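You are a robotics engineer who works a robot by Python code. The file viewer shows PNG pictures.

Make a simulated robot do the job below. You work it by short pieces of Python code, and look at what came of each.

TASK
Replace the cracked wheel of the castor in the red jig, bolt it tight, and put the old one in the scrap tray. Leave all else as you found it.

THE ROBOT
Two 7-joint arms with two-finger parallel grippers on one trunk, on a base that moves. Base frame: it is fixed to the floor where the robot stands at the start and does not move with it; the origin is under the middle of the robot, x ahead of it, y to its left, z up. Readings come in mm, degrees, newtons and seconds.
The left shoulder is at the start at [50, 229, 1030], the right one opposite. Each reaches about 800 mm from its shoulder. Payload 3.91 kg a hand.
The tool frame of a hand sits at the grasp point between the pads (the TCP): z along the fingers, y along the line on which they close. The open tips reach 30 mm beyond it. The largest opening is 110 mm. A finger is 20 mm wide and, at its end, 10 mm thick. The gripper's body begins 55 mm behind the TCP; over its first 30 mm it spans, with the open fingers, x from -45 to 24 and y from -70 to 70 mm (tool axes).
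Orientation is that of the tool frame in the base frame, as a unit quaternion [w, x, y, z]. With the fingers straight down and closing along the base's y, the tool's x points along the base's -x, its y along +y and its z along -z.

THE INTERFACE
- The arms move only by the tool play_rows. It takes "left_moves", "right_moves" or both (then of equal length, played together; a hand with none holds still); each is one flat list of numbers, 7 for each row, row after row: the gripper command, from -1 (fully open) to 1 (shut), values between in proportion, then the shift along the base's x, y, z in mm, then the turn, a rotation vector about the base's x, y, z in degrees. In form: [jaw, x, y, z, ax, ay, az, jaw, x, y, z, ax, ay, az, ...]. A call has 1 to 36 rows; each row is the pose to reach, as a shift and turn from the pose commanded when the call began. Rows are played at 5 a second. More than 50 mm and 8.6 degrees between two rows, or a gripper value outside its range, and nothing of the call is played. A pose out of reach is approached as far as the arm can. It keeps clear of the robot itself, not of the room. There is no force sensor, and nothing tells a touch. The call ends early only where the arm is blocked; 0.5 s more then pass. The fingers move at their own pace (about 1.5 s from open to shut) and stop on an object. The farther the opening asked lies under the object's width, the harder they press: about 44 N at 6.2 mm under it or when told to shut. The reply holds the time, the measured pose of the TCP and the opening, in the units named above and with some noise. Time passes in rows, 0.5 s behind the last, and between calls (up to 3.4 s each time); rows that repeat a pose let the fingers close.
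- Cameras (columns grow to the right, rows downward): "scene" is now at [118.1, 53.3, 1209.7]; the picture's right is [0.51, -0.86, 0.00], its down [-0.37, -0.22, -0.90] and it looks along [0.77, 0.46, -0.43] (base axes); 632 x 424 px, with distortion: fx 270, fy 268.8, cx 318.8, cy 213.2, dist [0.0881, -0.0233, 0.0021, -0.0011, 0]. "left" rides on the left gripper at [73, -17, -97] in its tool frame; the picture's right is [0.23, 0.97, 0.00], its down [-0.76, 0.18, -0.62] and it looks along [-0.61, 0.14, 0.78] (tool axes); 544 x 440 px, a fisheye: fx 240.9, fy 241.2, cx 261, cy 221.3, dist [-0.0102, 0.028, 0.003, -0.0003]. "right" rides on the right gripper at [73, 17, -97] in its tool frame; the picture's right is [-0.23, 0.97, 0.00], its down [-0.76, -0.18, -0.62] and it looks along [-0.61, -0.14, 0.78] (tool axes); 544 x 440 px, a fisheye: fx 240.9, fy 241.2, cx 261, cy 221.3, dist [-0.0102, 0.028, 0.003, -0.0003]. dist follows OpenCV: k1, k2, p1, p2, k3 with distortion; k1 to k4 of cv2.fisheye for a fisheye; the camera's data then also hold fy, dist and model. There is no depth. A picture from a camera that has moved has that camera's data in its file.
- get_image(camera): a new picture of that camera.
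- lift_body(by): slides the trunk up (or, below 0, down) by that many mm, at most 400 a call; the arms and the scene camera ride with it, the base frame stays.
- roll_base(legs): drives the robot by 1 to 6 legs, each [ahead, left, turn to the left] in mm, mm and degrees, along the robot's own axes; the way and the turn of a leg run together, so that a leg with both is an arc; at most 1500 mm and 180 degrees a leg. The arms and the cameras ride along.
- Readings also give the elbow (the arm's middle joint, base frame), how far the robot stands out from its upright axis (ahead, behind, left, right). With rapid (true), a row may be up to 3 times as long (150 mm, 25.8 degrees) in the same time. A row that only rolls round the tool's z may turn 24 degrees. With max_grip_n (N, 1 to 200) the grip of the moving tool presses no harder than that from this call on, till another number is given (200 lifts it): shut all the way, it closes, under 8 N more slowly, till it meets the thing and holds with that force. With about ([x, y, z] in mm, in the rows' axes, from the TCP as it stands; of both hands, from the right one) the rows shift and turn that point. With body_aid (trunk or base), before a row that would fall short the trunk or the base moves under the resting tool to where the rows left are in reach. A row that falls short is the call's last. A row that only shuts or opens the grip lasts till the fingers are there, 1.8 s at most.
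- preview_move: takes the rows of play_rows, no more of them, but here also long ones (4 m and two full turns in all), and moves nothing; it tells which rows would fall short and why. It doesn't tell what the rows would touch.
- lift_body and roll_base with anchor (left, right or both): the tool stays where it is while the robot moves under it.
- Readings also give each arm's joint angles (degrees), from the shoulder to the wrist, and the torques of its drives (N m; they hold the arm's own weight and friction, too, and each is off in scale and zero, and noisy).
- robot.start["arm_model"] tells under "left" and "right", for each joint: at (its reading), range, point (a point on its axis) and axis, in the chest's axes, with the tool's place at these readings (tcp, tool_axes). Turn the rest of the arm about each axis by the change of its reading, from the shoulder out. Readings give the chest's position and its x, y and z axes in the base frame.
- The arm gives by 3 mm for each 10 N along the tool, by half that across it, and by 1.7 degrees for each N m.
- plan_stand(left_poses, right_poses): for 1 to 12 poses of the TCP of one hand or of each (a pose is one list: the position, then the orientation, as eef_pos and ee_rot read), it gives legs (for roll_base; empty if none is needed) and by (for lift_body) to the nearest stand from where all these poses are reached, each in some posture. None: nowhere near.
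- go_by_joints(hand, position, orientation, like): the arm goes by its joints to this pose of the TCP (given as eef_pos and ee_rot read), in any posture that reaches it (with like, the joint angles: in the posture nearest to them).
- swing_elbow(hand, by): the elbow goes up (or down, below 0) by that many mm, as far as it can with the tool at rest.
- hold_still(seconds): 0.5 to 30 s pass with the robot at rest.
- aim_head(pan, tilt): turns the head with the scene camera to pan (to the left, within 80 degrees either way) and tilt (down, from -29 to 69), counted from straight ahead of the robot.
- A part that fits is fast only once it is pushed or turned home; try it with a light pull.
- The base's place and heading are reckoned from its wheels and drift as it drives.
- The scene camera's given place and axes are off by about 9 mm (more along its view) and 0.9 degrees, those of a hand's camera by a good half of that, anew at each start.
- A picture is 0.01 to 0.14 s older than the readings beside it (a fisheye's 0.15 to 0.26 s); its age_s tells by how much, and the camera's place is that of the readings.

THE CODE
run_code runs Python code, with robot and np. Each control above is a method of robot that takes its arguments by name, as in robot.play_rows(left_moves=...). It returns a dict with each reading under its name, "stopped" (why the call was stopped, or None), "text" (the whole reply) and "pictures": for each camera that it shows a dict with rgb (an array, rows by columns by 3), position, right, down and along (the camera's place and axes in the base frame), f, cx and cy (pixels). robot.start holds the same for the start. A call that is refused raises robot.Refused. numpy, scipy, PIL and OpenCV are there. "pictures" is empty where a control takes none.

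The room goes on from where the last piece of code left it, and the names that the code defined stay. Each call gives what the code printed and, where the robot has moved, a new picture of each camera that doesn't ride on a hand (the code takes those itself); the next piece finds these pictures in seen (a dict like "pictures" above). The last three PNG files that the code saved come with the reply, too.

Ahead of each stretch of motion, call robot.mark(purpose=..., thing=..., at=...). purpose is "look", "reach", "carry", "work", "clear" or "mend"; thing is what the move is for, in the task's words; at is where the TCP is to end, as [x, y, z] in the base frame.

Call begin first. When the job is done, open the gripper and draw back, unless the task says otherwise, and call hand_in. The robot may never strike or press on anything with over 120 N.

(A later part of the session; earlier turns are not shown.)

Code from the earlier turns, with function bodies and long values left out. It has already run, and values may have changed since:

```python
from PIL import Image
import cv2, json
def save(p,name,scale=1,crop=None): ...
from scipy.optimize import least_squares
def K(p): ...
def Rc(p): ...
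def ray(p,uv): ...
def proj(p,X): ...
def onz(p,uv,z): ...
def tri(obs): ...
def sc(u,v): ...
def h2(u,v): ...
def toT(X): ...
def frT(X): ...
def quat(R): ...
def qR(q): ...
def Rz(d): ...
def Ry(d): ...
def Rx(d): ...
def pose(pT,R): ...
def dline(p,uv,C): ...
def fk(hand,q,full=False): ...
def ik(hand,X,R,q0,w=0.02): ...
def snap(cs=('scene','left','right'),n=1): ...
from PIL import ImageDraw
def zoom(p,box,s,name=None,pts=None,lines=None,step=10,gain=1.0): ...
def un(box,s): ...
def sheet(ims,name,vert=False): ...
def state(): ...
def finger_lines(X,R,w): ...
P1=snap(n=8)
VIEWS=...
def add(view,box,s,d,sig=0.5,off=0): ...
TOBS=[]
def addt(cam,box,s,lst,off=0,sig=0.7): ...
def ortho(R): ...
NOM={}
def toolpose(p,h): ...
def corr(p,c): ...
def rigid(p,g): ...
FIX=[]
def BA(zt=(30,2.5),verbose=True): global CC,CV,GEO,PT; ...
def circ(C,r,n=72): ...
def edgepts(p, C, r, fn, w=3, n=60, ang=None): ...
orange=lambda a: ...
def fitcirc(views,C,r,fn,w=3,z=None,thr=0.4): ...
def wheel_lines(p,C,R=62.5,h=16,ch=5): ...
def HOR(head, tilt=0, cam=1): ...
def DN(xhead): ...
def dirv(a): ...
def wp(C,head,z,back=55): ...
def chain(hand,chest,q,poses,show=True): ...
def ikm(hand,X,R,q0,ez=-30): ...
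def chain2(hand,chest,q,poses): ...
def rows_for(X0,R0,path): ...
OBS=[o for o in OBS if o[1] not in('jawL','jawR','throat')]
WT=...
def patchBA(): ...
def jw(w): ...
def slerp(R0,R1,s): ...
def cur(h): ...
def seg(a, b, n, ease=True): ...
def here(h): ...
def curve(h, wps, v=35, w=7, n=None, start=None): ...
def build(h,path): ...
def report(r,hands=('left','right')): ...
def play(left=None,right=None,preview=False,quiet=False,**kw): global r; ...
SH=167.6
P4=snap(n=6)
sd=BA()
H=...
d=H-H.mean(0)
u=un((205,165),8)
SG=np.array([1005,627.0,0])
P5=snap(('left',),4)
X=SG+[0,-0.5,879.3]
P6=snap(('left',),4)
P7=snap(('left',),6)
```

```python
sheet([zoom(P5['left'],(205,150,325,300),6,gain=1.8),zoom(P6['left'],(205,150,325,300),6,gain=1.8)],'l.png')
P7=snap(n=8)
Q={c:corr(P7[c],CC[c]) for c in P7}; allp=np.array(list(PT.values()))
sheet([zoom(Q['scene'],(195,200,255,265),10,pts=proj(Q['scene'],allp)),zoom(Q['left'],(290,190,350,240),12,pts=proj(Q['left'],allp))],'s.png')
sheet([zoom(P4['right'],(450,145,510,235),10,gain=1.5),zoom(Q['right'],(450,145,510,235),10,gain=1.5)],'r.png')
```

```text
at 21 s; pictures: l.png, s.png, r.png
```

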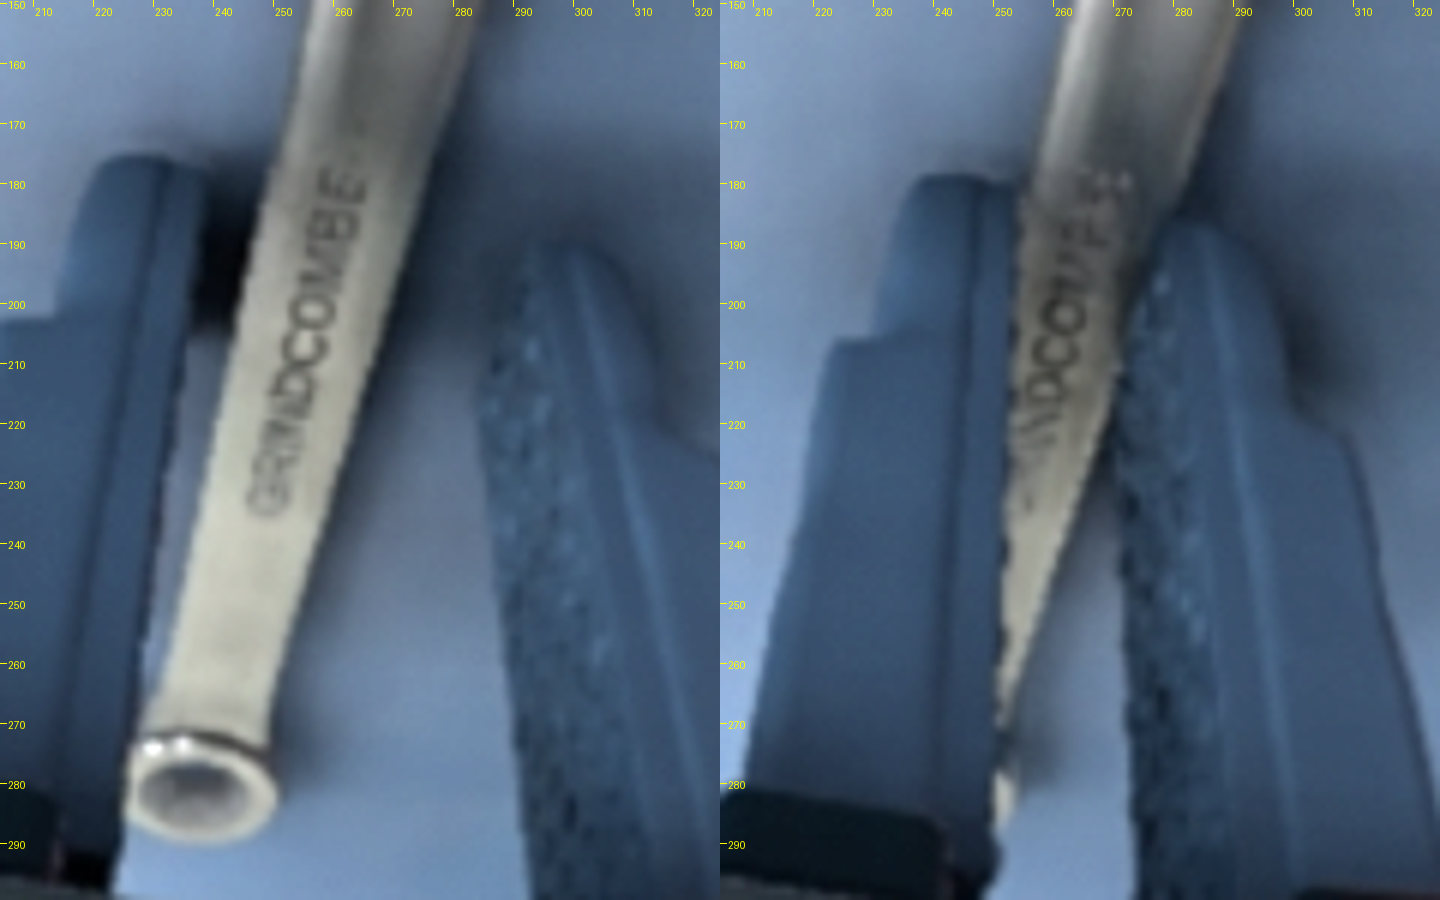

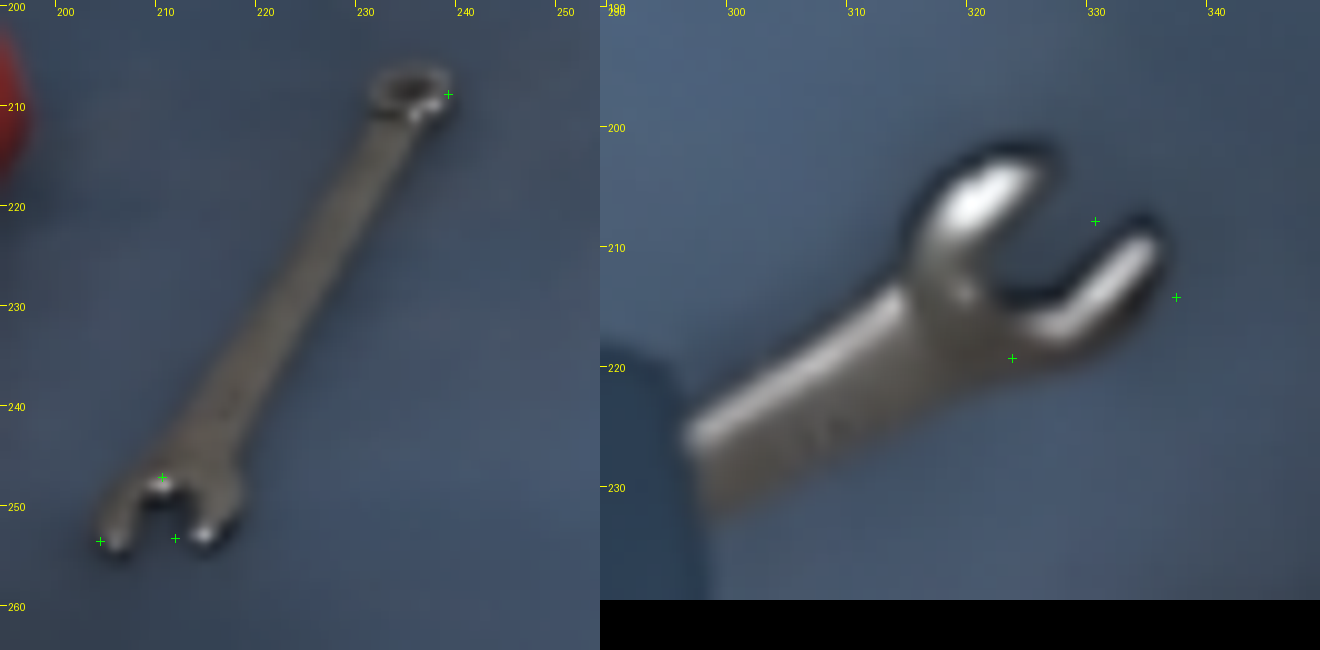

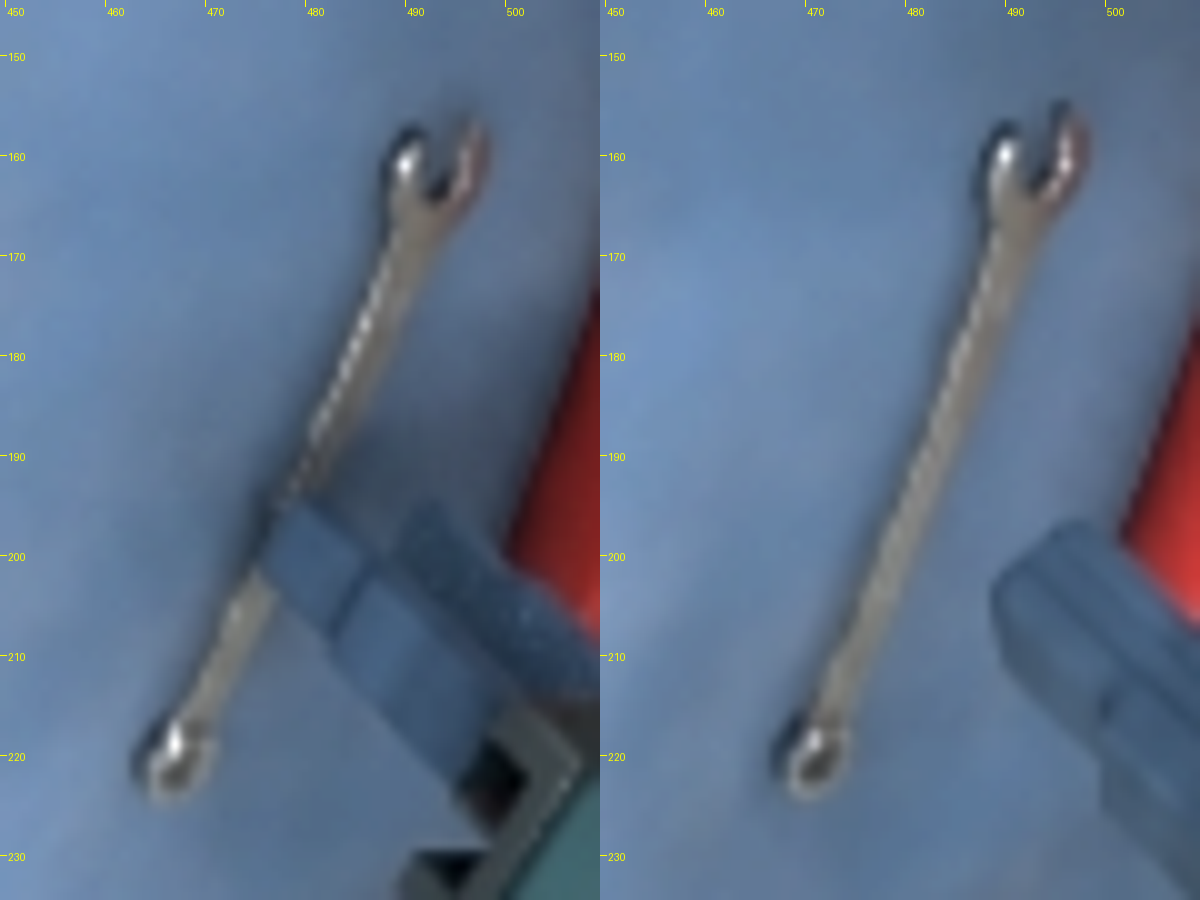

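```python
Xr,Rr=toolpose(P1['right'],'right')
def intool(p,uv,X,R,axis,val):
    o=R.T@(p['position']-X); d=R.T@ray(p,uv); return o+d*(val-o[axis])/d[axis]
u=un((140,0),7)
for nm,a,x in [('tip',(1183,803),10),('tipL',(405,779),10),('railR',(1293,44),23),('railL',(500,12),23),('carrier bottom',(1303,172),11),('carrier top',(1305,60),11),('step',(1283,580),10)]:
    print(nm,intool(CV['s1'],u(*a),Xr,Rr,0,x))
sheet([zoom(P7['left'],(230,170,310,310),6,gain=2),zoom(P7['left'],(165,105,205,150),12),zoom(P5['left'],(0,140,40,195),12)],'l.png')
sheet([zoom(P4['left'],(0,130,50,185),10),zoom(P7['scene'],(215,120,310,220),8,gain=1.6)],'s.png')
```

```text
tip [ 10.  -54.8  23. ]
tipL [10.  56.1 22.3]
railR [ 23.  -68.8 -61.5]
railL [ 23.   17.9 -62.2]
carrier bottom [ 11.  -70.4 -49.9]
carrier top [ 11.  -70.3 -60.2]
step [ 10.  -68.8  -6.3]
at 21 s; pictures: l.png, s.png
```

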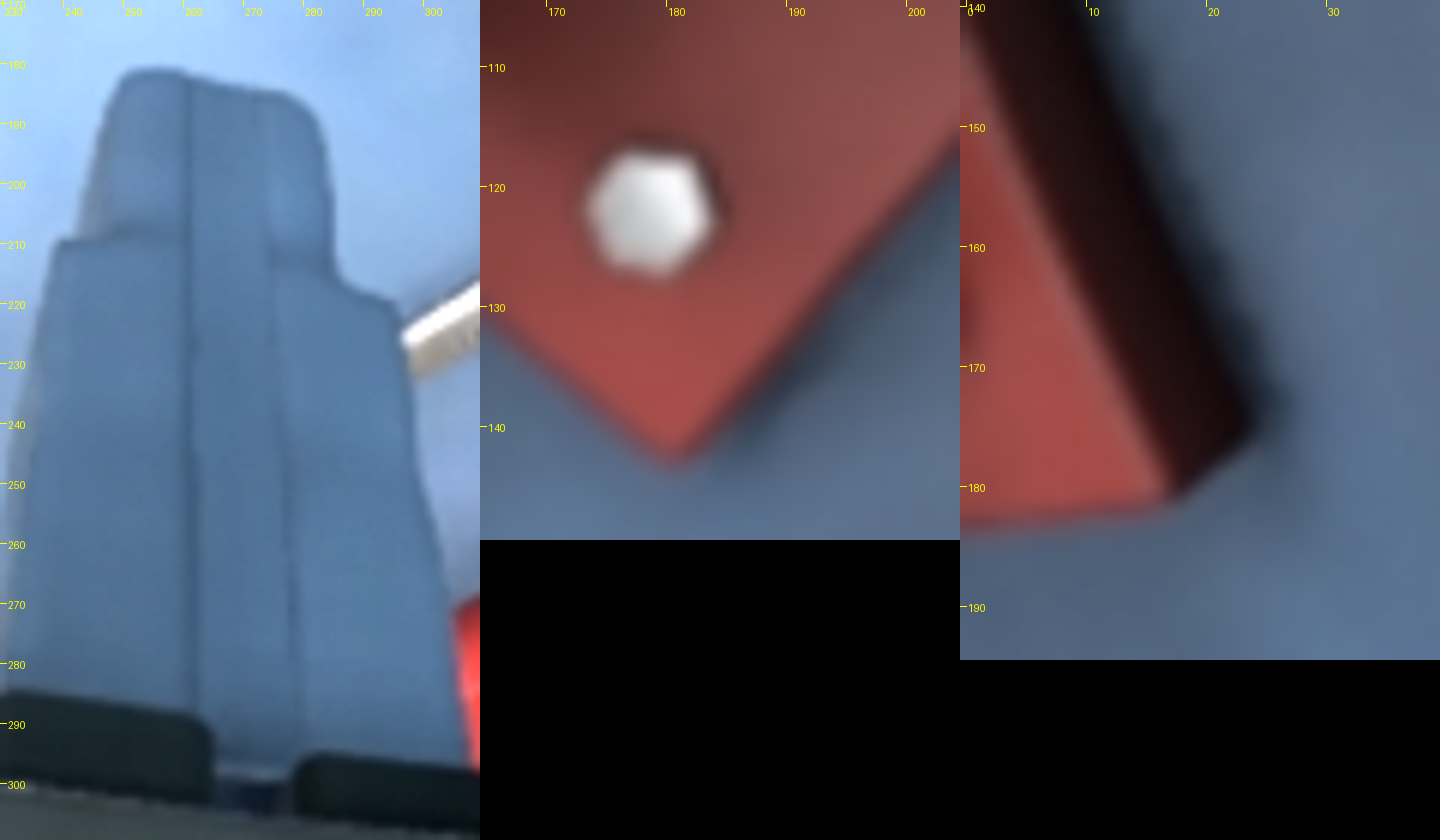

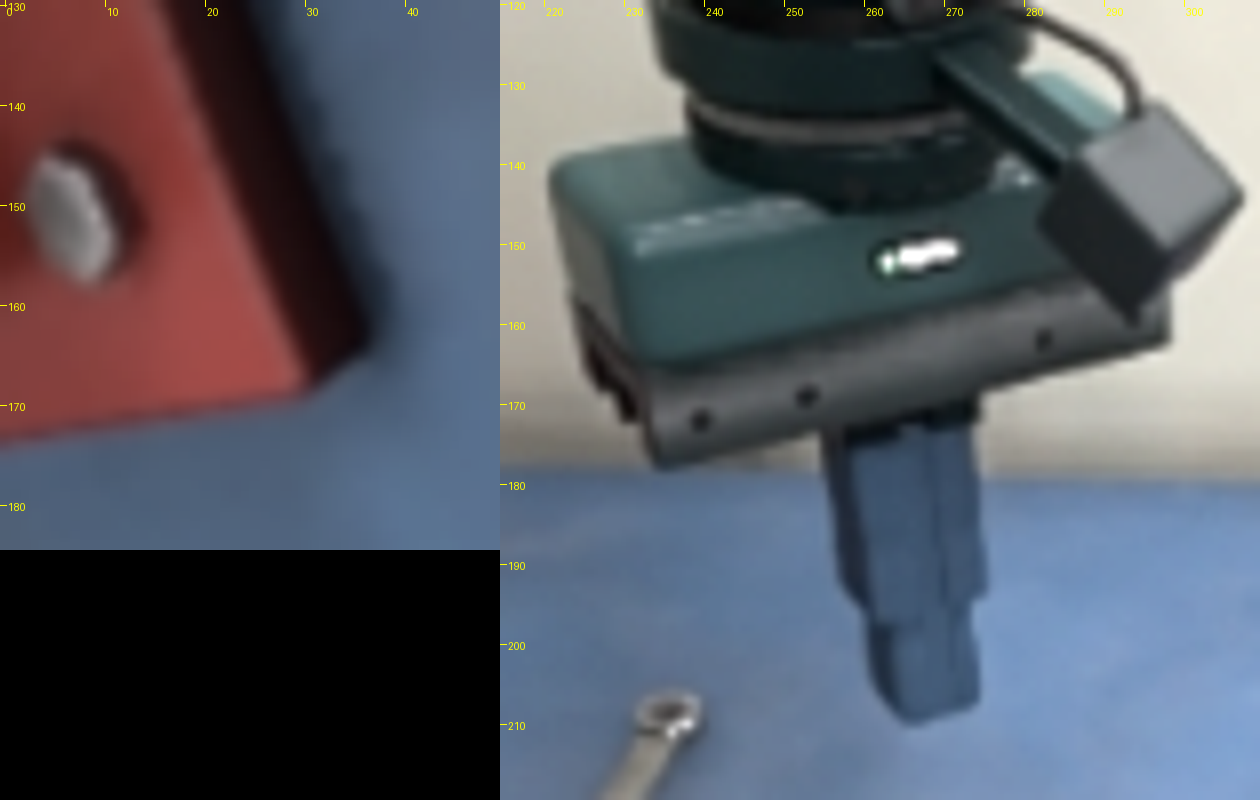

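```python
src=None
def BA(verbose=True,nfev=15):
    global CC,PT,GEO,CV
    names=sorted({o[1] for o in OBS}); names=[n for n in names if sum(o[1]==n for o in OBS)>=2]
    X0=[PT[n] if n in PT else tri([(corr(VIEWS[o[0]][0],CC[VIEWS[o[0]][1]]),o[2]) for o in OBS if o[1]==n])[0] for n in names]
    vs=list(VIEWS); cams=['scene','left','right']; ng=max(v[2] for v in VIEWS.values())+1
    x0=np.r_[np.concatenate([CC[c] for c in cams]),np.zeros(3*ng),[0.5,9.6,23,25,45,-62],np.zeros(6*len(vs)),np.ravel(X0)]
    a=18+3*ng;b=a+6;c=b+6*len(vs)
    def unpack(x):
        cc={k:x[6*i:6*i+6] for i,k in enumerate(cams)}; g=x[18:a].reshape(-1,3); geo=x[a:b]; vn=x[b:c].reshape(-1,6)
        cv={v:rigid(corr(VIEWS[v][0],cc[VIEWS[v][1]]+vn[i]),g[VIEWS[v][2]]) for i,v in enumerate(vs)}
        return cc,g,geo,vn,cv,dict(zip(names,x[c:].reshape(-1,3)))
    def tp(key,geo):
        if key[0]=='tip': return np.array([key[1]*geo[1],key[2]+np.sign(key[2])*geo[0],29.8])
        return np.array([geo[2],key[2]*geo[3+key[1]],geo[5]])
    byv={v:[o for o in OBS if o[0]==v and o[1] in names] for v in vs}
    def f(x,rep=False):
        cc,g,geo,vn,cv,pt=unpack(x); r=[]
        for v in vs:
            if not byv[v]: continue
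            e=proj(cv[v],np.array([pt[o[1]] for o in byv[v]]))-np.array([o[2] for o in byv[v]])
            r.append((e/np.array([o[3] for o in byv[v]])[:,None]).ravel())
            if rep: print(v,'%.2f'%np.sqrt((e**2).mean()),[(o[1],ee) for o,ee in zip(byv[v],e) if np.abs(ee).max()>2*o[3]],vn[vs.index(v)]*[1,1,1,10,10,10])
        for h in ('left','right'):
            T=[o for o in TOBS if o[0]==h]
            e=proj(corr(NOM[h],cc[h]),np.array([tp(o[1],geo) for o in T]))-np.array([o[2] for o in T]); r.append((e/np.array([o[3] for o in T])[:,None]).ravel())
            if rep: print(h,e.ravel())
        for v,hv,h,key,uv in WT:
            X,R=toolpose(VIEWS[hv][0],h); e=proj(cv[v],X+R@tp(key,geo))-uv; r.append(e/1.0)
            if rep: print('wt',e)
        r.append(cc['scene']/[6,6,14,.6,.6,.6]); r+= [cc[h]/[4,4,9,.4,.4,.4] for h in ('left','right')]
        for i in range(ng): r.append(g[i]/([.01,.01,.001] if i==1 else [10,10,.6]))
        r.append([(geo[0]-.5)/.7,(geo[1]-9.7)/.4]); r.append((vn/[.7,.7,.7,.12,.12,.12]).ravel())
        for n,ax,val,sg in FIX:
            if n in pt: r.append([(pt[n][ax]-val)/sg])
        return np.concatenate(r)
    s=least_squares(f,x0,loss='soft_l1',f_scale=2,max_nfev=nfev,x_scale='jac')
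    CC,g,GEO,vn,CV,PT=unpack(s.x)
    cov=np.linalg.inv(s.jac.T@s.jac); sd=np.sqrt(np.diag(cov))
    if verbose:
        f(s.x,True)
        with np.printoptions(precision=2): print(CC,g,GEO,'sd',sd[:18])
    return dict(zip(names,sd[c:].reshape(-1,3)))
VIEWS['l5']=(P5['left'],'left',1);VIEWS['l7']=(P7['left'],'left',1)
add('l7',(165,105),12,dict(scrL=(648,210),plBL=(674,468)),0.6,480)
add('l7',(0,0),2,dict(pinL=(464,42),plFL=(575,72),forkBL=(333,72)),1.0)
add('l5',(0,140),12,dict(plBL=(1174,502),plBLb=(1257,437)),0.6,960)
add('l4',(0,130),10,dict(scrL=(72,217),plBL=(308,396),plBLb=(372,350)),0.6)
add('l4',(205,165),8,dict(G=(1078,400)),0.6,720); add('l5',(205,150),6,dict(G=(270,497),ring=(200,793)),0.6); add('l3',(220,45),6,dict(G=(190,680)),1.0)
add('l4',(245,25),9,dict(n13=(272,780)),0.8); add('l3',(220,45),6,dict(n13=(291,303)),0.6); add('l5',(0,0),2,dict(n13=(557,245),jawL=(614,71),jawR=(543,72)),1.0)
addt('left',(230,170),6,[(('tip',1,0),(226,82))],0,0.5)
addt('left',(205,150),6,[(('tip',1,-13),(205,166)),(('tip',1,13),(528,240)),(('tip',-1,13),(478,400))],0,1.0)
FIX=[('plBLb',2,850,0.5)]
sd=BA()
for n in PT: print(n,toT(PT[n]),sd[n])
```

```text
s0 0.36 [] [-0.   0.2  0.   0.4 -0.1 -0.2]
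l0 0.36 [] [-0.   0.2 -0.   0.8  0.  -0.7]
r0 0.60 [] [ 0.1 -0.  -0.   0.1 -0.1 -0. ]
s1 0.28 [] [ 0.5  0.1 -0.2 -0.   0.6  0.3]
l1 0.27 [] [-0.3  1.2  1.2  2.4 -0.6  1.5]
r1 0.25 [] [-0.1  0.2  0.2  1.1  0.9 -0.3]
s2 0.20 [] [ 0.1  0.1  0.   0.6 -0.3  0.2]
l2 0.19 [] [ 0.2  0.7  0.3  1.3 -0.7  0.4]
r2 0.16 [] [ 0.3  0.3  0.1  0.7 -0.5 -0.2]
l3 0.30 [] [-0.2  0.4  0.5  0.6  0.6 -0.2]
s3 0.35 [] [ 0.2  0.4  0.1  0.9 -0.6  0.6]
l4 0.32 [] [-0.1 -0.1  0.3  0.   0.1 -0.2]
r4 0.28 [] [ 1.8  0.3 -0.9  1.  -2.5 -0.2]
l5 0.29 [] [ 0.4  0.2 -0.5  0.4 -0.3 -0.4]
l7 0.56 [] [ 2.4  1.3  0.9  2.1 -1.2 -0.7]
left [ 0.6 -0.9  0.  -3.2 -0.3 -1.7  0.3 -4.4 -0.   1.   0.   0.7 -0.   0.6
 -0.1  0.  -1.9 -2.   0.4 -1.6  2.8 -4.4 -0.9 -1.5  0.9 -0.9 -0.4 -2.2
 -0.5 -5.6]
right [ 0.4 -1.7 -0.8 -4.3 -1.2 -2.1 -1.  -6.   0.4  0.5 -0.   0.3 -0.1 -0.5
  0.2 -0.6]
wt [0.  5.3]
wt [-0.6  5.6]
wt [2.8 5. ]
wt [-0.7  1.3]
wt [1.5 2. ]
{'scene': array([ 6.44, -0.02, -9.52,  0.25, -0.11,  0.82]), 'left': array([-1.79, -4.01,  0.88,  0.12, -0.27,  0.2 ]), 'right': array([-0.21, -1.24, -1.28,  0.06, -0.15, -0.25])} [[ 0.39  0.56 -0.05]
 [ 0.    0.    0.  ]] [  2.94   8.87  23.04  25.8   47.07 -69.74] sd [1.15 1.63 1.48 0.16 0.13 0.16 0.32 0.51 1.08 0.15 0.11 0.11 0.33 0.52
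 1.09 0.14 0.11 0.11]
G [1026.5  620.9  863.6] [2.5 0.7 3.3]
bolt [812.6 364.  957.8] [0.9 0.7 1.3]
cA [800.3 410.9 942.6] [0.9 0.6 1.4]
cB [767.9 383.5 943.8] [0.9 0.7 1.3]
cC [764.3 364.  943.4] [0.9 0.7 1.3]
cD [782.8 325.9 942.1] [1.  0.8 1.4]
cE [838.2 405.7 942.8] [1.  0.7 1.4]
forkBL [888.2 394.  951.8] [1.  0.7 1.3]
forkBR [888.  334.2 951.6] [1.1 0.7 1.4]
hBR [951.1  76.6 863.3] [3.2 2.4 2.9]
hFR [889.7  79.3 865.3] [2.7 2.3 2.7]
jawL [916.6 645.2 861.7] [0.8 0.6 1.8]
jawR [917.7 630.2 861.4] [0.8 0.5 1.8]
labBL [849.6 869.6 864.8] [1.6 2.  2.4]
labBR [849.2 769.7 864.3] [1.5 1.4 2.1]
labTL [850.1 869.9 887.8] [1.6 2.1 2.3]
labTR [849.8 770.2 887.2] [1.4 1.4 2. ]
n13 [959.6 635.  857.6] [1.7 1.  7.4]
nw [733.  115.  941.2] [1.2 1.3 1.7]
pinL [855.9 415.8 941.5] [0.9 0.6 1.3]
pinR [856.4 311.8 940.6] [1.1 0.8 1.4]
plBL [981.3 448.1 866.1] [1.  0.7 1.3]
plBLb [982.2 445.7 855.8] [1.5 2.2 2.2]
plFL [827.5 447.9 865.8] [1.  0.7 1.5]
plFR [827.4 280.3 865.2] [1.4 1.  1.9]
rBL [949.2 -28.  870.6] [3.4 2.8 3.2]
rBR [ 953.7 -119.9  867.4] [4.2 4.  3.6]
rFR [ 892.  -117.1  869.8] [3.3 3.7 3.4]
ring [1073.9  611.3  866.1] [1.8 0.7 1.8]
scrL [962.1 431.6 869.7] [1.  0.7 1.3]
scrR [961.9 296.4 869.7] [2.6 1.3 3. ]
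tFL [616.2 964.  849.7] [1.5 4.3 6.9]
tFR [ 616.  -227.2  856.3] [9.  6.6 9.5]
throat [934.7 638.4 862.4] [0.9 0.6 2. ]
tube [921.5 179.9 898.5] [1.7 1.2 1.8]
washer [812.7 364.1 952.7] [0.9 0.7 1.3]
at 21 s; pictures: none, as the robot has not moved
```

```python
_ls=least_squares
def least_squares(f,x0,**kw):
    if kw.get('x_scale')=='jac': kw.pop('loss',None); kw.pop('f_scale',None); kw['method']='lm'; kw.pop('max_nfev',None); kw['xtol']=1e-6; kw['ftol']=1e-5
    return _ls(f,x0,**kw)
sd=BA()
for n in PT: print(n,toT(PT[n]),sd[n])
```

```text
s0 0.36 [] [-0.1  0.1  0.  -0.   0.4 -0.1]
l0 0.28 [] [-0.1 -0.1  0.  -0.1  0.1 -0.5]
r0 0.56 [] [ 0.   0.1  0.   0.3 -0.1 -0.1]
s1 0.21 [] [ 0.1  0.1 -0.2  0.2  0.1  0.1]
l1 0.25 [] [-0.   0.1  0.3  0.3 -0.6  0.7]
r1 0.22 [] [-0.4 -0.3 -0.  -0.   1.1 -0.5]
s2 0.19 [] [ 0.  -0.1  0.1  0.1 -0.3  0.1]
l2 0.13 [] [ 0.1 -0.1 -0.  -0.3  0.  -0.4]
r2 0.17 [] [ 0.1  0.  -0.1 -0.1 -0.4 -0.1]
l3 0.24 [] [-0.1  0.2 -0.1  0.2  0.5 -0.2]
s3 0.28 [] [ 0.1 -0.   0.  -0.1 -0.2  0.2]
l4 0.28 [] [-0.  -0.5  0.5 -0.4 -0.4  0. ]
r4 0.26 [] [-0.   0.4 -0.7  0.9 -0.5 -0.2]
l5 0.25 [] [ 0.5 -0.2 -0.1 -0.3 -0.4 -0. ]
l7 0.46 [] [ 0.7  0.4  0.7  0.6 -0.5 -0.6]
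left [-0.1  0.3 -0.7  1.1  0.9  0.1 -0.2 -0.2 -0.5  0.1 -0.1 -0.   0.5  0.
  0.3 -0.5 -0.3 -0.3 -0.  -0.2  1.1 -0.2 -0.4  0.1  2.8  0.8 -1.2 -0.9
 -2.4 -1.4]
right [-0.2  0.2  0.1  0.1 -0.  -0.  -0.  -0.9  0.8  0.1  0.2  0.  -0.3 -0.1
 -0.1  0.2]
wt [-1.   0.4]
wt [-1.   0.3]
wt [0.  0.3]
wt [-1.1 -0.3]
wt [0.  0.3]
{'scene': array([ 8.21,  4.14, -9.04,  0.34, -0.13,  0.93]), 'left': array([-1.92, -7.04,  5.04,  0.4 , -0.35,  0.33]), 'right': array([-0.23, -4.72,  2.55,  0.37, -0.06, -0.15])} [[-5.87  0.13 -0.41]
 [-0.    0.    0.  ]] [  1.62   9.77  23.33  25.68  46.82 -64.96] sd [1.02 1.25 1.15 0.14 0.12 0.14 0.27 0.33 0.69 0.12 0.1  0.09 0.29 0.34
 0.7  0.13 0.1  0.09]
G [1028.8  621.   856.1] [2.5 0.7 3.1]
bolt [813.9 361.7 950.6] [0.7 0.6 0.9]
cA [801.6 408.9 935. ] [0.7 0.6 1. ]
cB [768.9 381.2 936.3] [0.7 0.6 0.9]
cC [765.3 361.6 936. ] [0.7 0.6 0.9]
cD [783.8 323.2 934.9] [0.7 0.6 1. ]
cE [839.8 403.6 935.2] [0.8 0.6 1. ]
forkBL [890.1 391.9 944.5] [0.7 0.6 0.9]
forkBR [890.1 331.6 944.4] [0.9 0.6 1. ]
hBR [956.4  68.5 853.5] [3.  2.2 2.7]
hFR [894.   71.4 855.6] [2.6 2.1 2.5]
jawL [917.  645.2 855.4] [0.6 0.5 1.5]
jawR [918.2 630.1 855.2] [0.6 0.5 1.6]
labBL [851.3 872.2 855.6] [1.4 1.9 2. ]
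labBR [850.7 771.  855.8] [1.3 1.3 1.8]
labTL [851.8 872.5 878.9] [1.4 1.8 1.9]
labTR [851.2 771.4 878.9] [1.3 1.3 1.7]
n13 [960.4 635.1 851.1] [1.6 1.  7.3]
nw [733.2 110.6 934.7] [1.  1.1 1.3]
pinL [857.5 413.9 934.1] [0.7 0.5 0.9]
pinR [858.1 308.9 933.4] [0.9 0.7 1.1]
plBL [983.  446.4 859.4] [0.7 0.7 0.9]
plBLb [983.6 445.  850.2] [0.8 1.2 0.5]
plFL [829.  446.1 857.9] [0.8 0.6 1.1]
plFR [829.  276.9 857.3] [1.2 0.8 1.5]
rBL [952.7 -35.4 863.1] [3.3 2.6 3. ]
rBR [ 957.1 -128.3  860.3] [4.  3.6 3.4]
rFR [ 894.3 -125.1  863. ] [3.2 3.4 3.1]
ring [1078.6  611.4  857.4] [1.5 0.6 1.4]
scrL [963.8 429.9 862.9] [0.7 0.6 0.9]
scrR [965.5 293.1 861.2] [2.5 1.2 2.9]
tFL [615.  964.3 844.6] [1.3 4.1 6.7]
tFR [ 614.5 -235.7  847.2] [9.  6.6 9.6]
throat [935.3 638.5 856.3] [0.7 0.6 1.7]
tube [924.8 175.4 890.3] [1.5 1.  1.5]
washer [814.  361.8 945.4] [0.7 0.6 0.9]
at 21 s; pictures: none, as the robot has not moved
```

```python
import copy
keep=copy.deepcopy((CC,PT,GEO,CV))
FIX=[]; sd=BA(False); print(CC,GEO)
for n in ['plBLb','plBL','G','jawL','jawR','ring','bolt','washer']: print(n,toT(PT[n]),sd[n])
CC,PT,GEO,CV=keep; FIX=[('plBLb',2,850,0.5)]
Q={c:corr(P7[c],CC[c]) for c in P7}
u=un((290,190),12); us=un((195,200),10)
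print(toT(onz(CV['l7'],np.array([u(1048-600,158),u(1152-600,222)]),855)))
print(toT(onz(Q['scene'],np.array([us(205,542),us(118,552),us(410,88)]),856)))
print(toT(onz(Q['right'],np.array([un((450,145),10)(818-600,765)]),857)))
```

```text
{'scene': array([ 8.3,  4.3, -9.1,  0.3, -0.1,  0.9]), 'left': array([-1.9, -7. ,  4.8,  0.4, -0.3,  0.3]), 'right': array([-0.3, -4.7,  2.3,  0.4, -0.1, -0.1])} [  1.7   9.8  23.5  25.7  46.8 -65.2]
plBLb [982.7 447.3 852.6] [1.3 2.  1.9]
plBL [982.8 446.5 859.9] [0.7 0.7 1. ]
G [1028.4  621.   856.9] [2.5 0.7 3.2]
jawL [916.8 645.1 855.7] [0.7 0.5 1.6]
jawR [918.1 630.1 855.5] [0.6 0.5 1.6]
ring [1078.2  611.3  858. ] [1.6 0.6 1.5]
bolt [813.8 361.7 950.9] [0.7 0.6 0.9]
washer [813.9 361.8 945.7] [0.7 0.6 0.9]
[[917.2 623.  855. ]
 [913.4 638.  855. ]]
[[ 915.4  622.3  856. ]
 [ 912.4  639.1  856. ]
 [1081.4  622.3  856. ]]
[[1081.9  626.4  857. ]]
at 21 s; pictures: none, as the robot has not moved
```

```python
SH=174.4; SG=np.array([1008,628.5,0])
robot.mark(purpose='mend',thing='spanner',at=list(frT(SG+[0,0,879])))
play(curve('left',[(jw(32),SG+[-8,-10,935],DN(SH+3)),(jw(32),SG+[0,0,893],DN(SH))]))
P8=snap(('left',),6); save(P8['left'],'l.png',2)
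Lc=lambda p: corr(p,CC['left']); Rcam=lambda p: corr(p,CC['right'])
TL=corr(NOM['left'],CC['left']); TR=corr(NOM['right'],CC['right'])
def rect(p,C,ax,ay,w,h,res,gain=1.0,grid=10):
    # orthorectified view of plane through C spanned by ax (picture right) and ay (picture up)
    xs=np.arange(-w/2,w/2,res)+res/2; ys=-(np.arange(-h/2,h/2,res)+res/2)
    G=np.array(C,float)+xs[None,:,None]*np.array(ax,float)+ys[:,None,None]*np.array(ay,float)
    U=proj(p,G.reshape(-1,3)).reshape(len(ys),len(xs),2).astype(np.float32)
    a=cv2.remap(np.clip(np.asarray(p['rgb'],float)*gain,0,255).astype(np.uint8),U[...,0],U[...,1],cv2.INTER_CUBIC)
    im=Image.fromarray(a); d=ImageDraw.Draw(im)
    if grid:
        for gx in np.arange(-(w//2//grid)*grid,w/2,grid):
            for gy in np.arange(-(h//2//grid)*grid,h/2,grid):
                x=(gx+w/2)/res-.5;y=(h/2-gy)/res-.5; k=5 if gx==0 and gy==0 else 2
                d.line([(x-k,y),(x+k,y)],fill='lime');d.line([(x,y-k),(x,y+k)],fill='lime')
    return im
pt=dict(TL,rgb=P8['left']['rgb'])
rect(pt,[0,0,893-854.8],[1,0,0],[0,-1,0],200,50,0.125,1.3).save('s.png')
```

```text
left t 23.1 at [1009.19  630.23  891.9 ] dev [ 1.19  1.73 -1.1 ] rdev [-0.06  0.36  0.22] w 32.6 
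   q [87.8, 21.8, -90.8, 47.1, -90.2, 87.6, -160.1] tq [17.8, 0.03, 4.5, 0.49, -0.14, -0.01, 0.1] elbow [ 730.  741. 1097.]
at 23 s; pictures: scene, l.png, s.png
```

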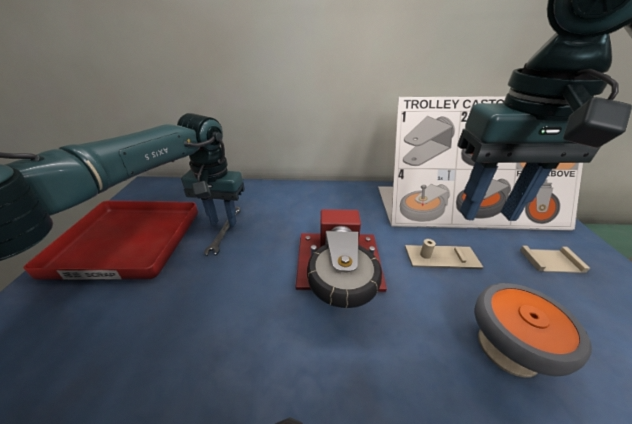

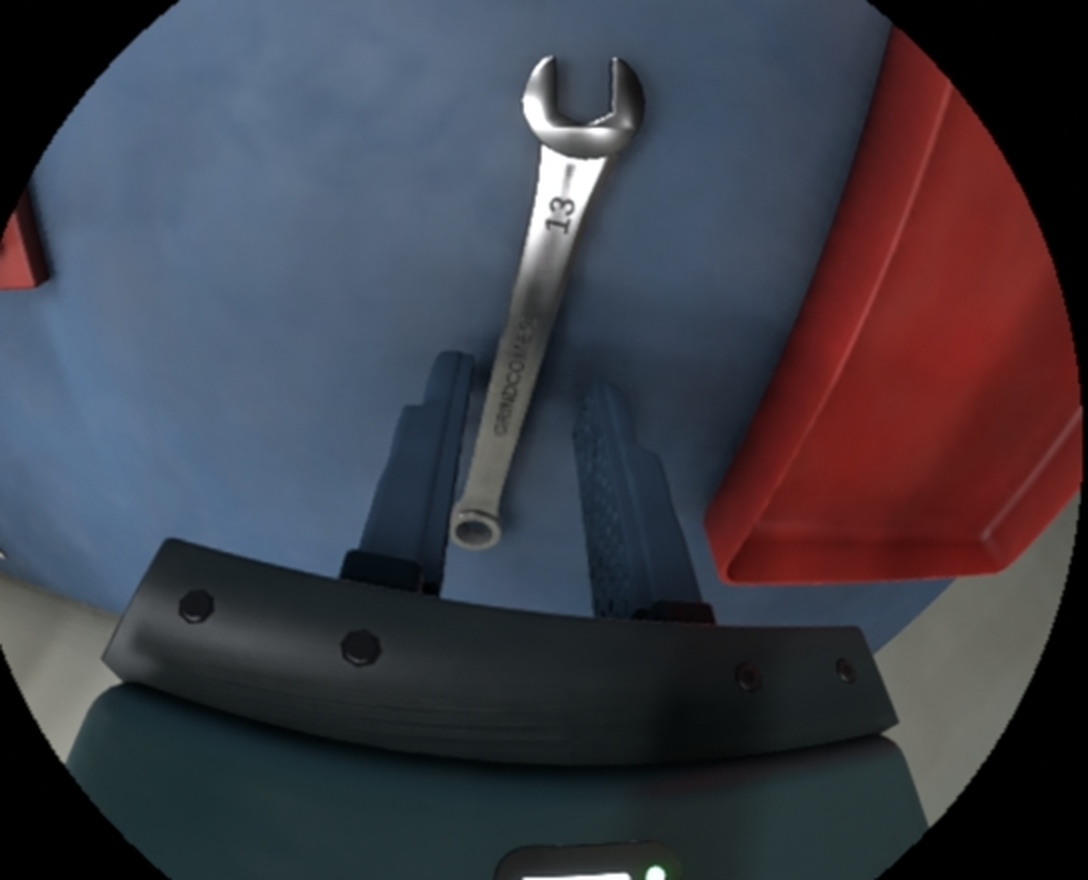

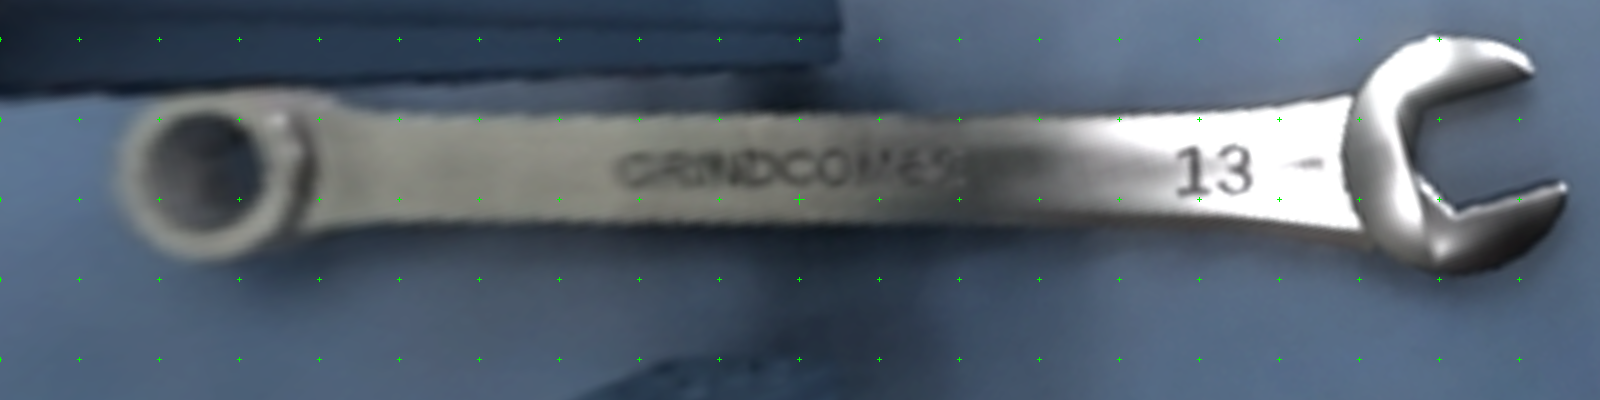

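```python
print(toT(toolpose(P8['left'],'left')[0]))
SG=np.array([1004,625.8,0])
play(seg(here('left'),(jw(22),SG+[0,0,877.5],DN(SH)),4))
play([(1,SG+[0,0,877.5],DN(SH))]*3,max_grip_n=20)
Pa=snap(('left',),4)
play(seg(here('left'),(1,SG+[0,0,886],DN(SH)),4))
Pb=snap(('left',),4)
sheet([zoom(Pa['left'],(225,20,335,300),3,gain=1.4),zoom(Pb['left'],(225,20,335,300),3,gain=1.4)],'s.png')
```

```text
[1008.   629.5  894.1]
left t 24.7 at [1004.67  626.53  880.4 ] dev [0.67 0.73 2.9 ] rdev [-0.17 -0.32 -0.  ] w 21.9 
   q [86.7, 22.9, -91.1, 50.2, -90.9, 85.9, -158.1] tq [14.46, -0.95, 3.93, 0.32, -0.05, -0.09, 0.03] elbow [ 729.  745. 1085.]
left t 26.1 at [1004.72  626.31  880.4 ] dev [0.72 0.51 2.9 ] rdev [-0.02 -0.11  0.11] w 12.4 
   q [86.7, 22.6, -91.1, 49.7, -90.8, 86.1, -158.3] tq [14.44, -0.15, 3.85, 0.88, -0.07, -0.16, 0.12] elbow [ 728.  745. 1089.]
left t 27.4 at [1003.38  625.79  885.9 ] dev [-0.62 -0.01 -0.1 ] rdev [0.   0.   0.11] w 12.4 
   q [87.3, 22.9, -91.0, 50.2, -90.6, 86.8, -158.1] tq [17.86, -0.6, 5.05, 0.51, -0.06, 0.07, 0.1] elbow [ 727.  743. 1091.]
at 27 s; pictures: scene, s.png
```

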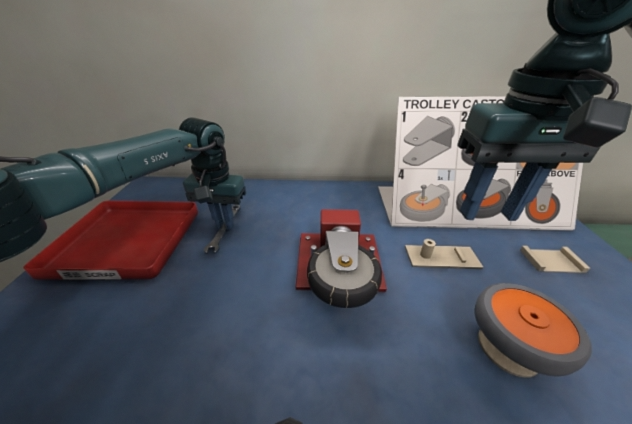

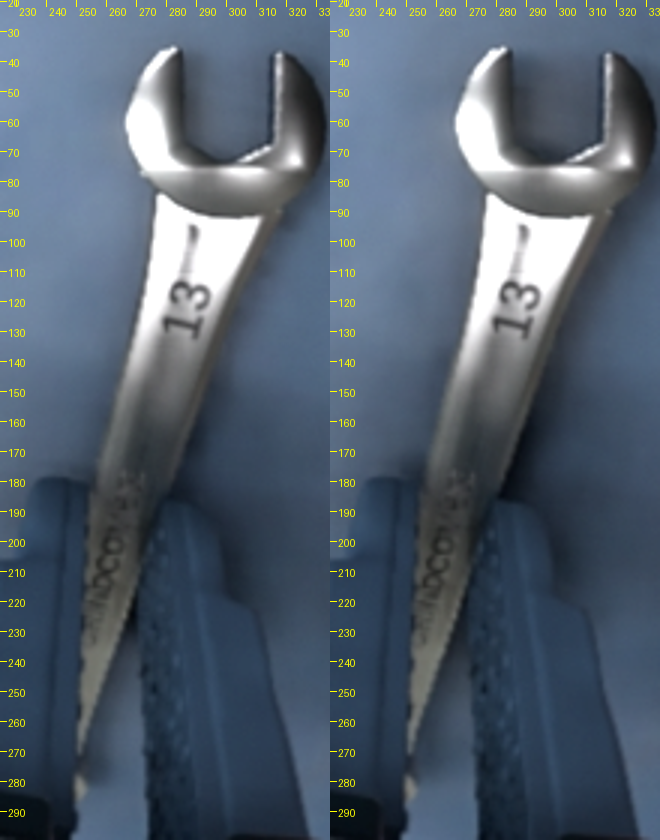

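```python
def flow(pa,pb,box):
    a=cv2.cvtColor(np.asarray(pa['rgb']),cv2.COLOR_RGB2GRAY).astype(np.float32);b=cv2.cvtColor(np.asarray(pb['rgb']),cv2.COLOR_RGB2GRAY).astype(np.float32)
    t=a[box[1]:box[3],box[0]:box[2]]; m=8; s=b[box[1]-m:box[3]+m,box[0]-m:box[2]+m]
    k=5; t=cv2.resize(t,None,fx=k,fy=k,interpolation=cv2.INTER_CUBIC); s=cv2.resize(s,None,fx=k,fy=k,interpolation=cv2.INTER_CUBIC)
    c=cv2.matchTemplate(s,t,cv2.TM_CCOEFF_NORMED); y,x=np.unravel_index(c.argmax(),c.shape); return x/k-m,y/k-m,round(float(c.max()),2)
BX=[(266,30,335,90),(276,110,296,136),(256,195,268,220)]
print([flow(Pa['left'],Pb['left'],b) for b in BX])
play([here('left')]*3,max_grip_n=34)
Pc=snap(('left',),4); print([flow(Pb['left'],Pc['left'],b) for b in BX])
sheet([zoom(Pb['left'],(225,20,335,300),3,gain=1.4),zoom(Pc['left'],(225,20,335,300),3,gain=1.4)],'s.png')
```

```text
[(np.float64(0.0), np.float64(0.0), 0.99), (np.float64(0.0), np.float64(0.0), 1.0), (np.float64(0.0), np.float64(0.0), 0.99)]
left t 28.0 at [1003.45  625.67  885.8 ] dev [-0.55 -0.13 -0.2 ] rdev [0.   0.   0.11] w 12.4 
   q [87.2, 22.9, -91.0, 50.2, -90.7, 86.8, -158.1] tq [17.2, -0.52, 4.97, 0.13, -0.09, 0.0, 0.02] elbow [ 729.  746. 1093.]
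[(np.float64(0.0), np.float64(0.0), 1.0), (np.float64(0.0), np.float64(0.0), 1.0), (np.float64(0.0), np.float64(0.0), 0.99)]
at 28 s; pictures: scene, s.png
```

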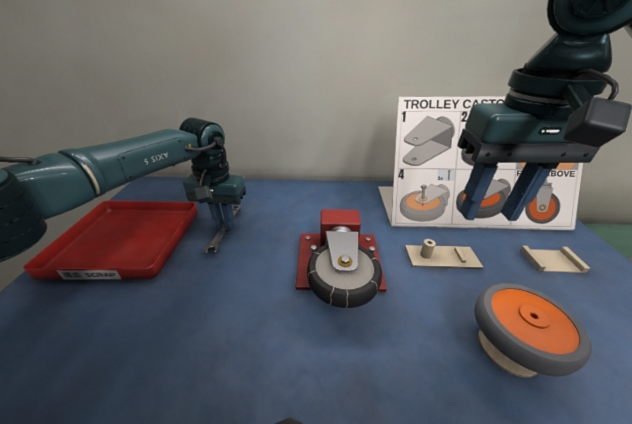

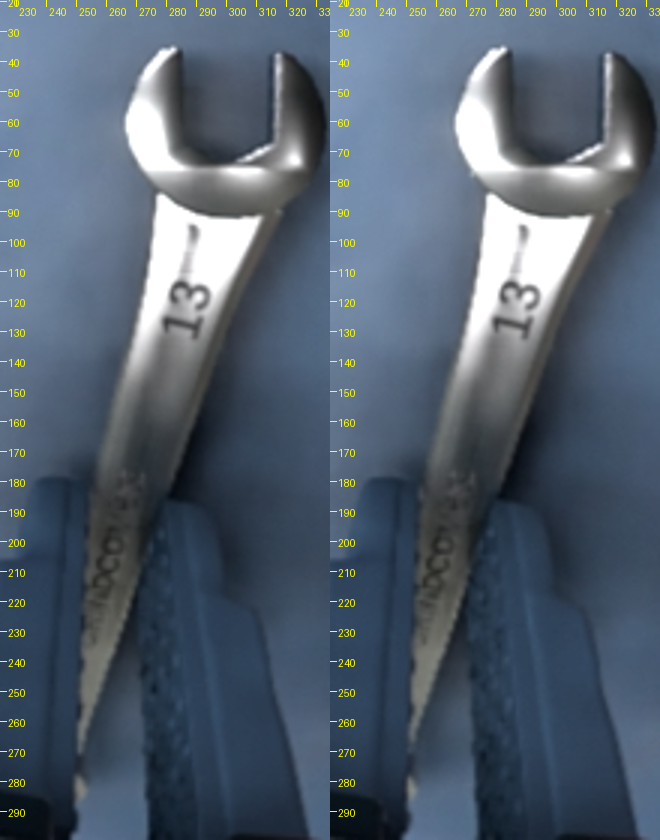

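```python
play(seg(here('left'),(1,SG+[0,0,890],DN(SH)),5),max_grip_n=43)
Pd=snap(('left',),4); print([flow(Pb['left'],Pd['left'],b) for b in BX])
sheet([zoom(Pb['left'],(225,20,335,300),3,gain=1.4),zoom(Pd['left'],(225,20,335,300),3,gain=1.4)],'s.png')
```

```text
left t 29.2 at [1004.    626.27  889.6 ] dev [-0.    0.47 -0.4 ] rdev [0.   0.   0.11] w 12.4 
   q [87.6, 22.9, -90.9, 50.3, -90.6, 87.1, -158.0] tq [17.78, -0.12, 5.23, 0.23, -0.03, 0.05, 0.03] elbow [ 729.  744. 1092.]
[(np.float64(-0.20000000000000018), np.float64(0.0), 1.0), (np.float64(0.0), np.float64(0.0), 1.0), (np.float64(0.0), np.float64(0.0), 0.99)]
at 29 s; pictures: scene, s.png
```

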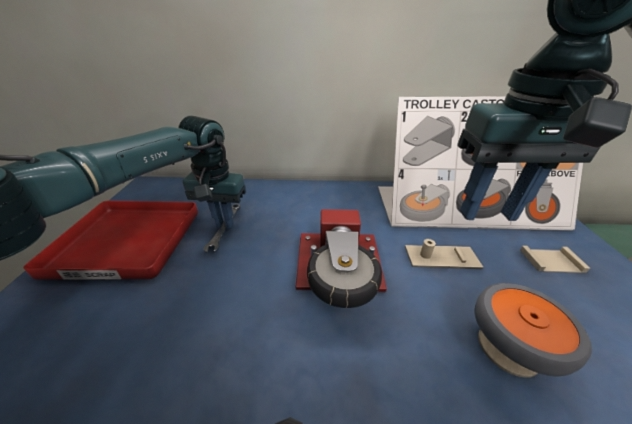

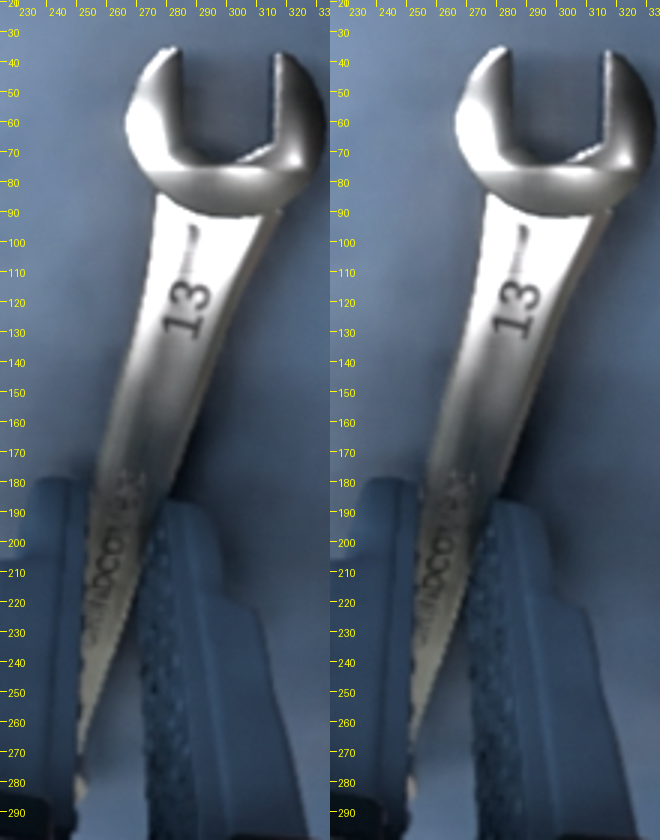

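```python
Pd=snap(('left',),8)
pt=dict(TL,rgb=Pd['left']['rgb'])
rect(pt,[82,-3,24.9],[1,0,0],[0,-1,0],44,44,0.05,1.2,5).save('s.png')
n_,t_=frT([1,0,0]),frT([0,1,0])
P8=snap(('right','scene'),8)
sheet([rect(CV['r4'],PT['bolt'],-t_,n_,36,36,0.06,1.0,5),rect(Rcam(P8['right']),PT['bolt'],-t_,n_,36,36,0.06,1.0,5)],'r.png')
```

```text
at 29 s; pictures: s.png, r.png
```

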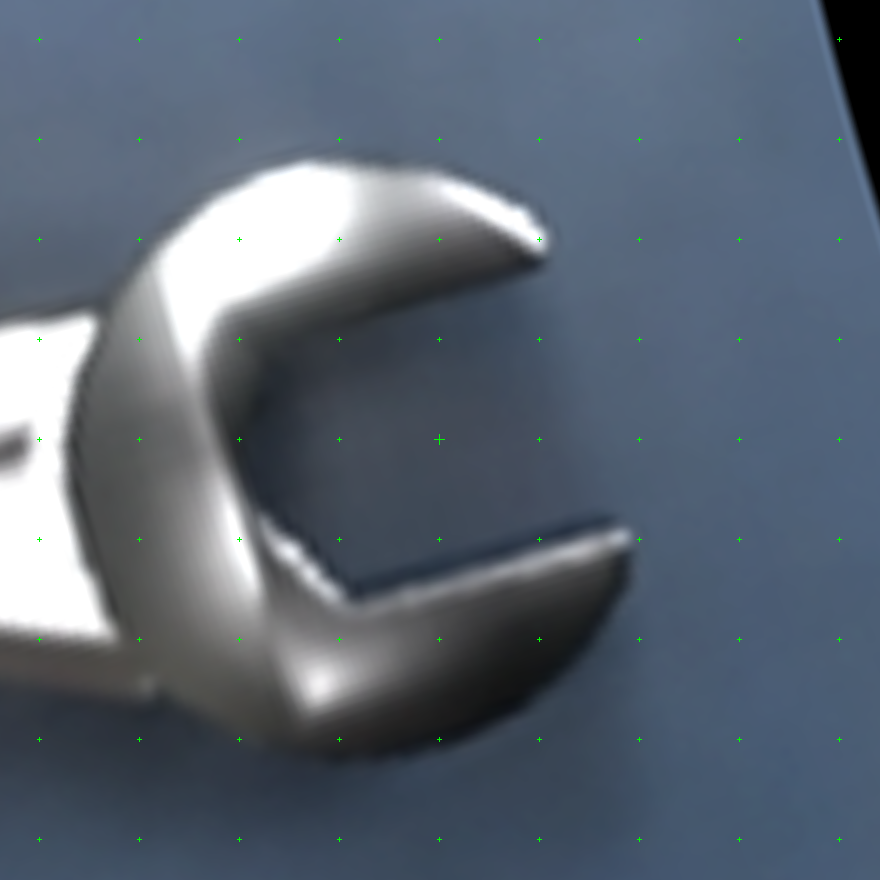

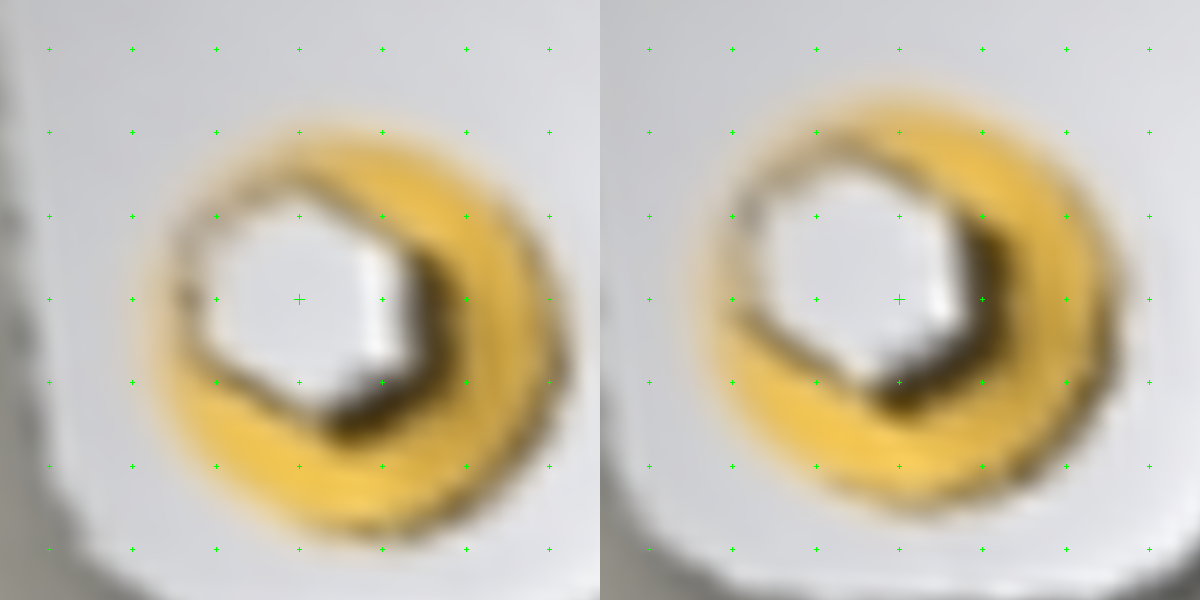

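```python
JS=np.array([78.7,-2.2,0]); B=toT(PT['bolt']); B=np.array([B[0],B[1],0]); print(B)
def span(h,back,z,C=None,side=0):
    C=B if C is None else C
    R=DN(h); return (1,np.r_[C[:2],z]-back*dirv(h+15)+side*dirv(h+105)-R@JS,R)
robot.mark(purpose='carry',thing='spanner',at=list(frT(span(229,0,977)[1])))
SPANHOME=(SG.copy(),SH)
pth=curve('left',[(1,SG+[-4,-6,915],DN(SH+2)),(1,[945,540,985],DN(205)),span(229,20,988)],v=24,w=5)
print(len(pth)); play(pth)
P9=snap(n=8); save(P9['left'],'l.png',2); zoom(P9['right'],(360,80,480,220),7,'r.png')
print([flow(Pb['left'],P9['left'],b) for b in BX])
```

```text
[813.9 361.7   0. ]
15
left t 32.6 at [873.37 438.85 987.6 ] dev [ 0.75 -1.65 -0.4 ] rdev [ 0.    0.   -0.11] w 12.4 
   q [96.9, 15.3, -86.9, 81.7, -84.1, 95.9, -64.1] tq [15.47, -0.29, 6.53, -0.62, 0.01, -0.01, -0.03] elbow [ 738.  703. 1146.]
[(np.float64(-4.6), np.float64(-2.2), 0.32), (np.float64(-0.7999999999999998), np.float64(8.0), 0.73), (np.float64(-3.5999999999999996), np.float64(-4.6), 0.65)]
at 33 s; pictures: scene, l.png, r.png
```

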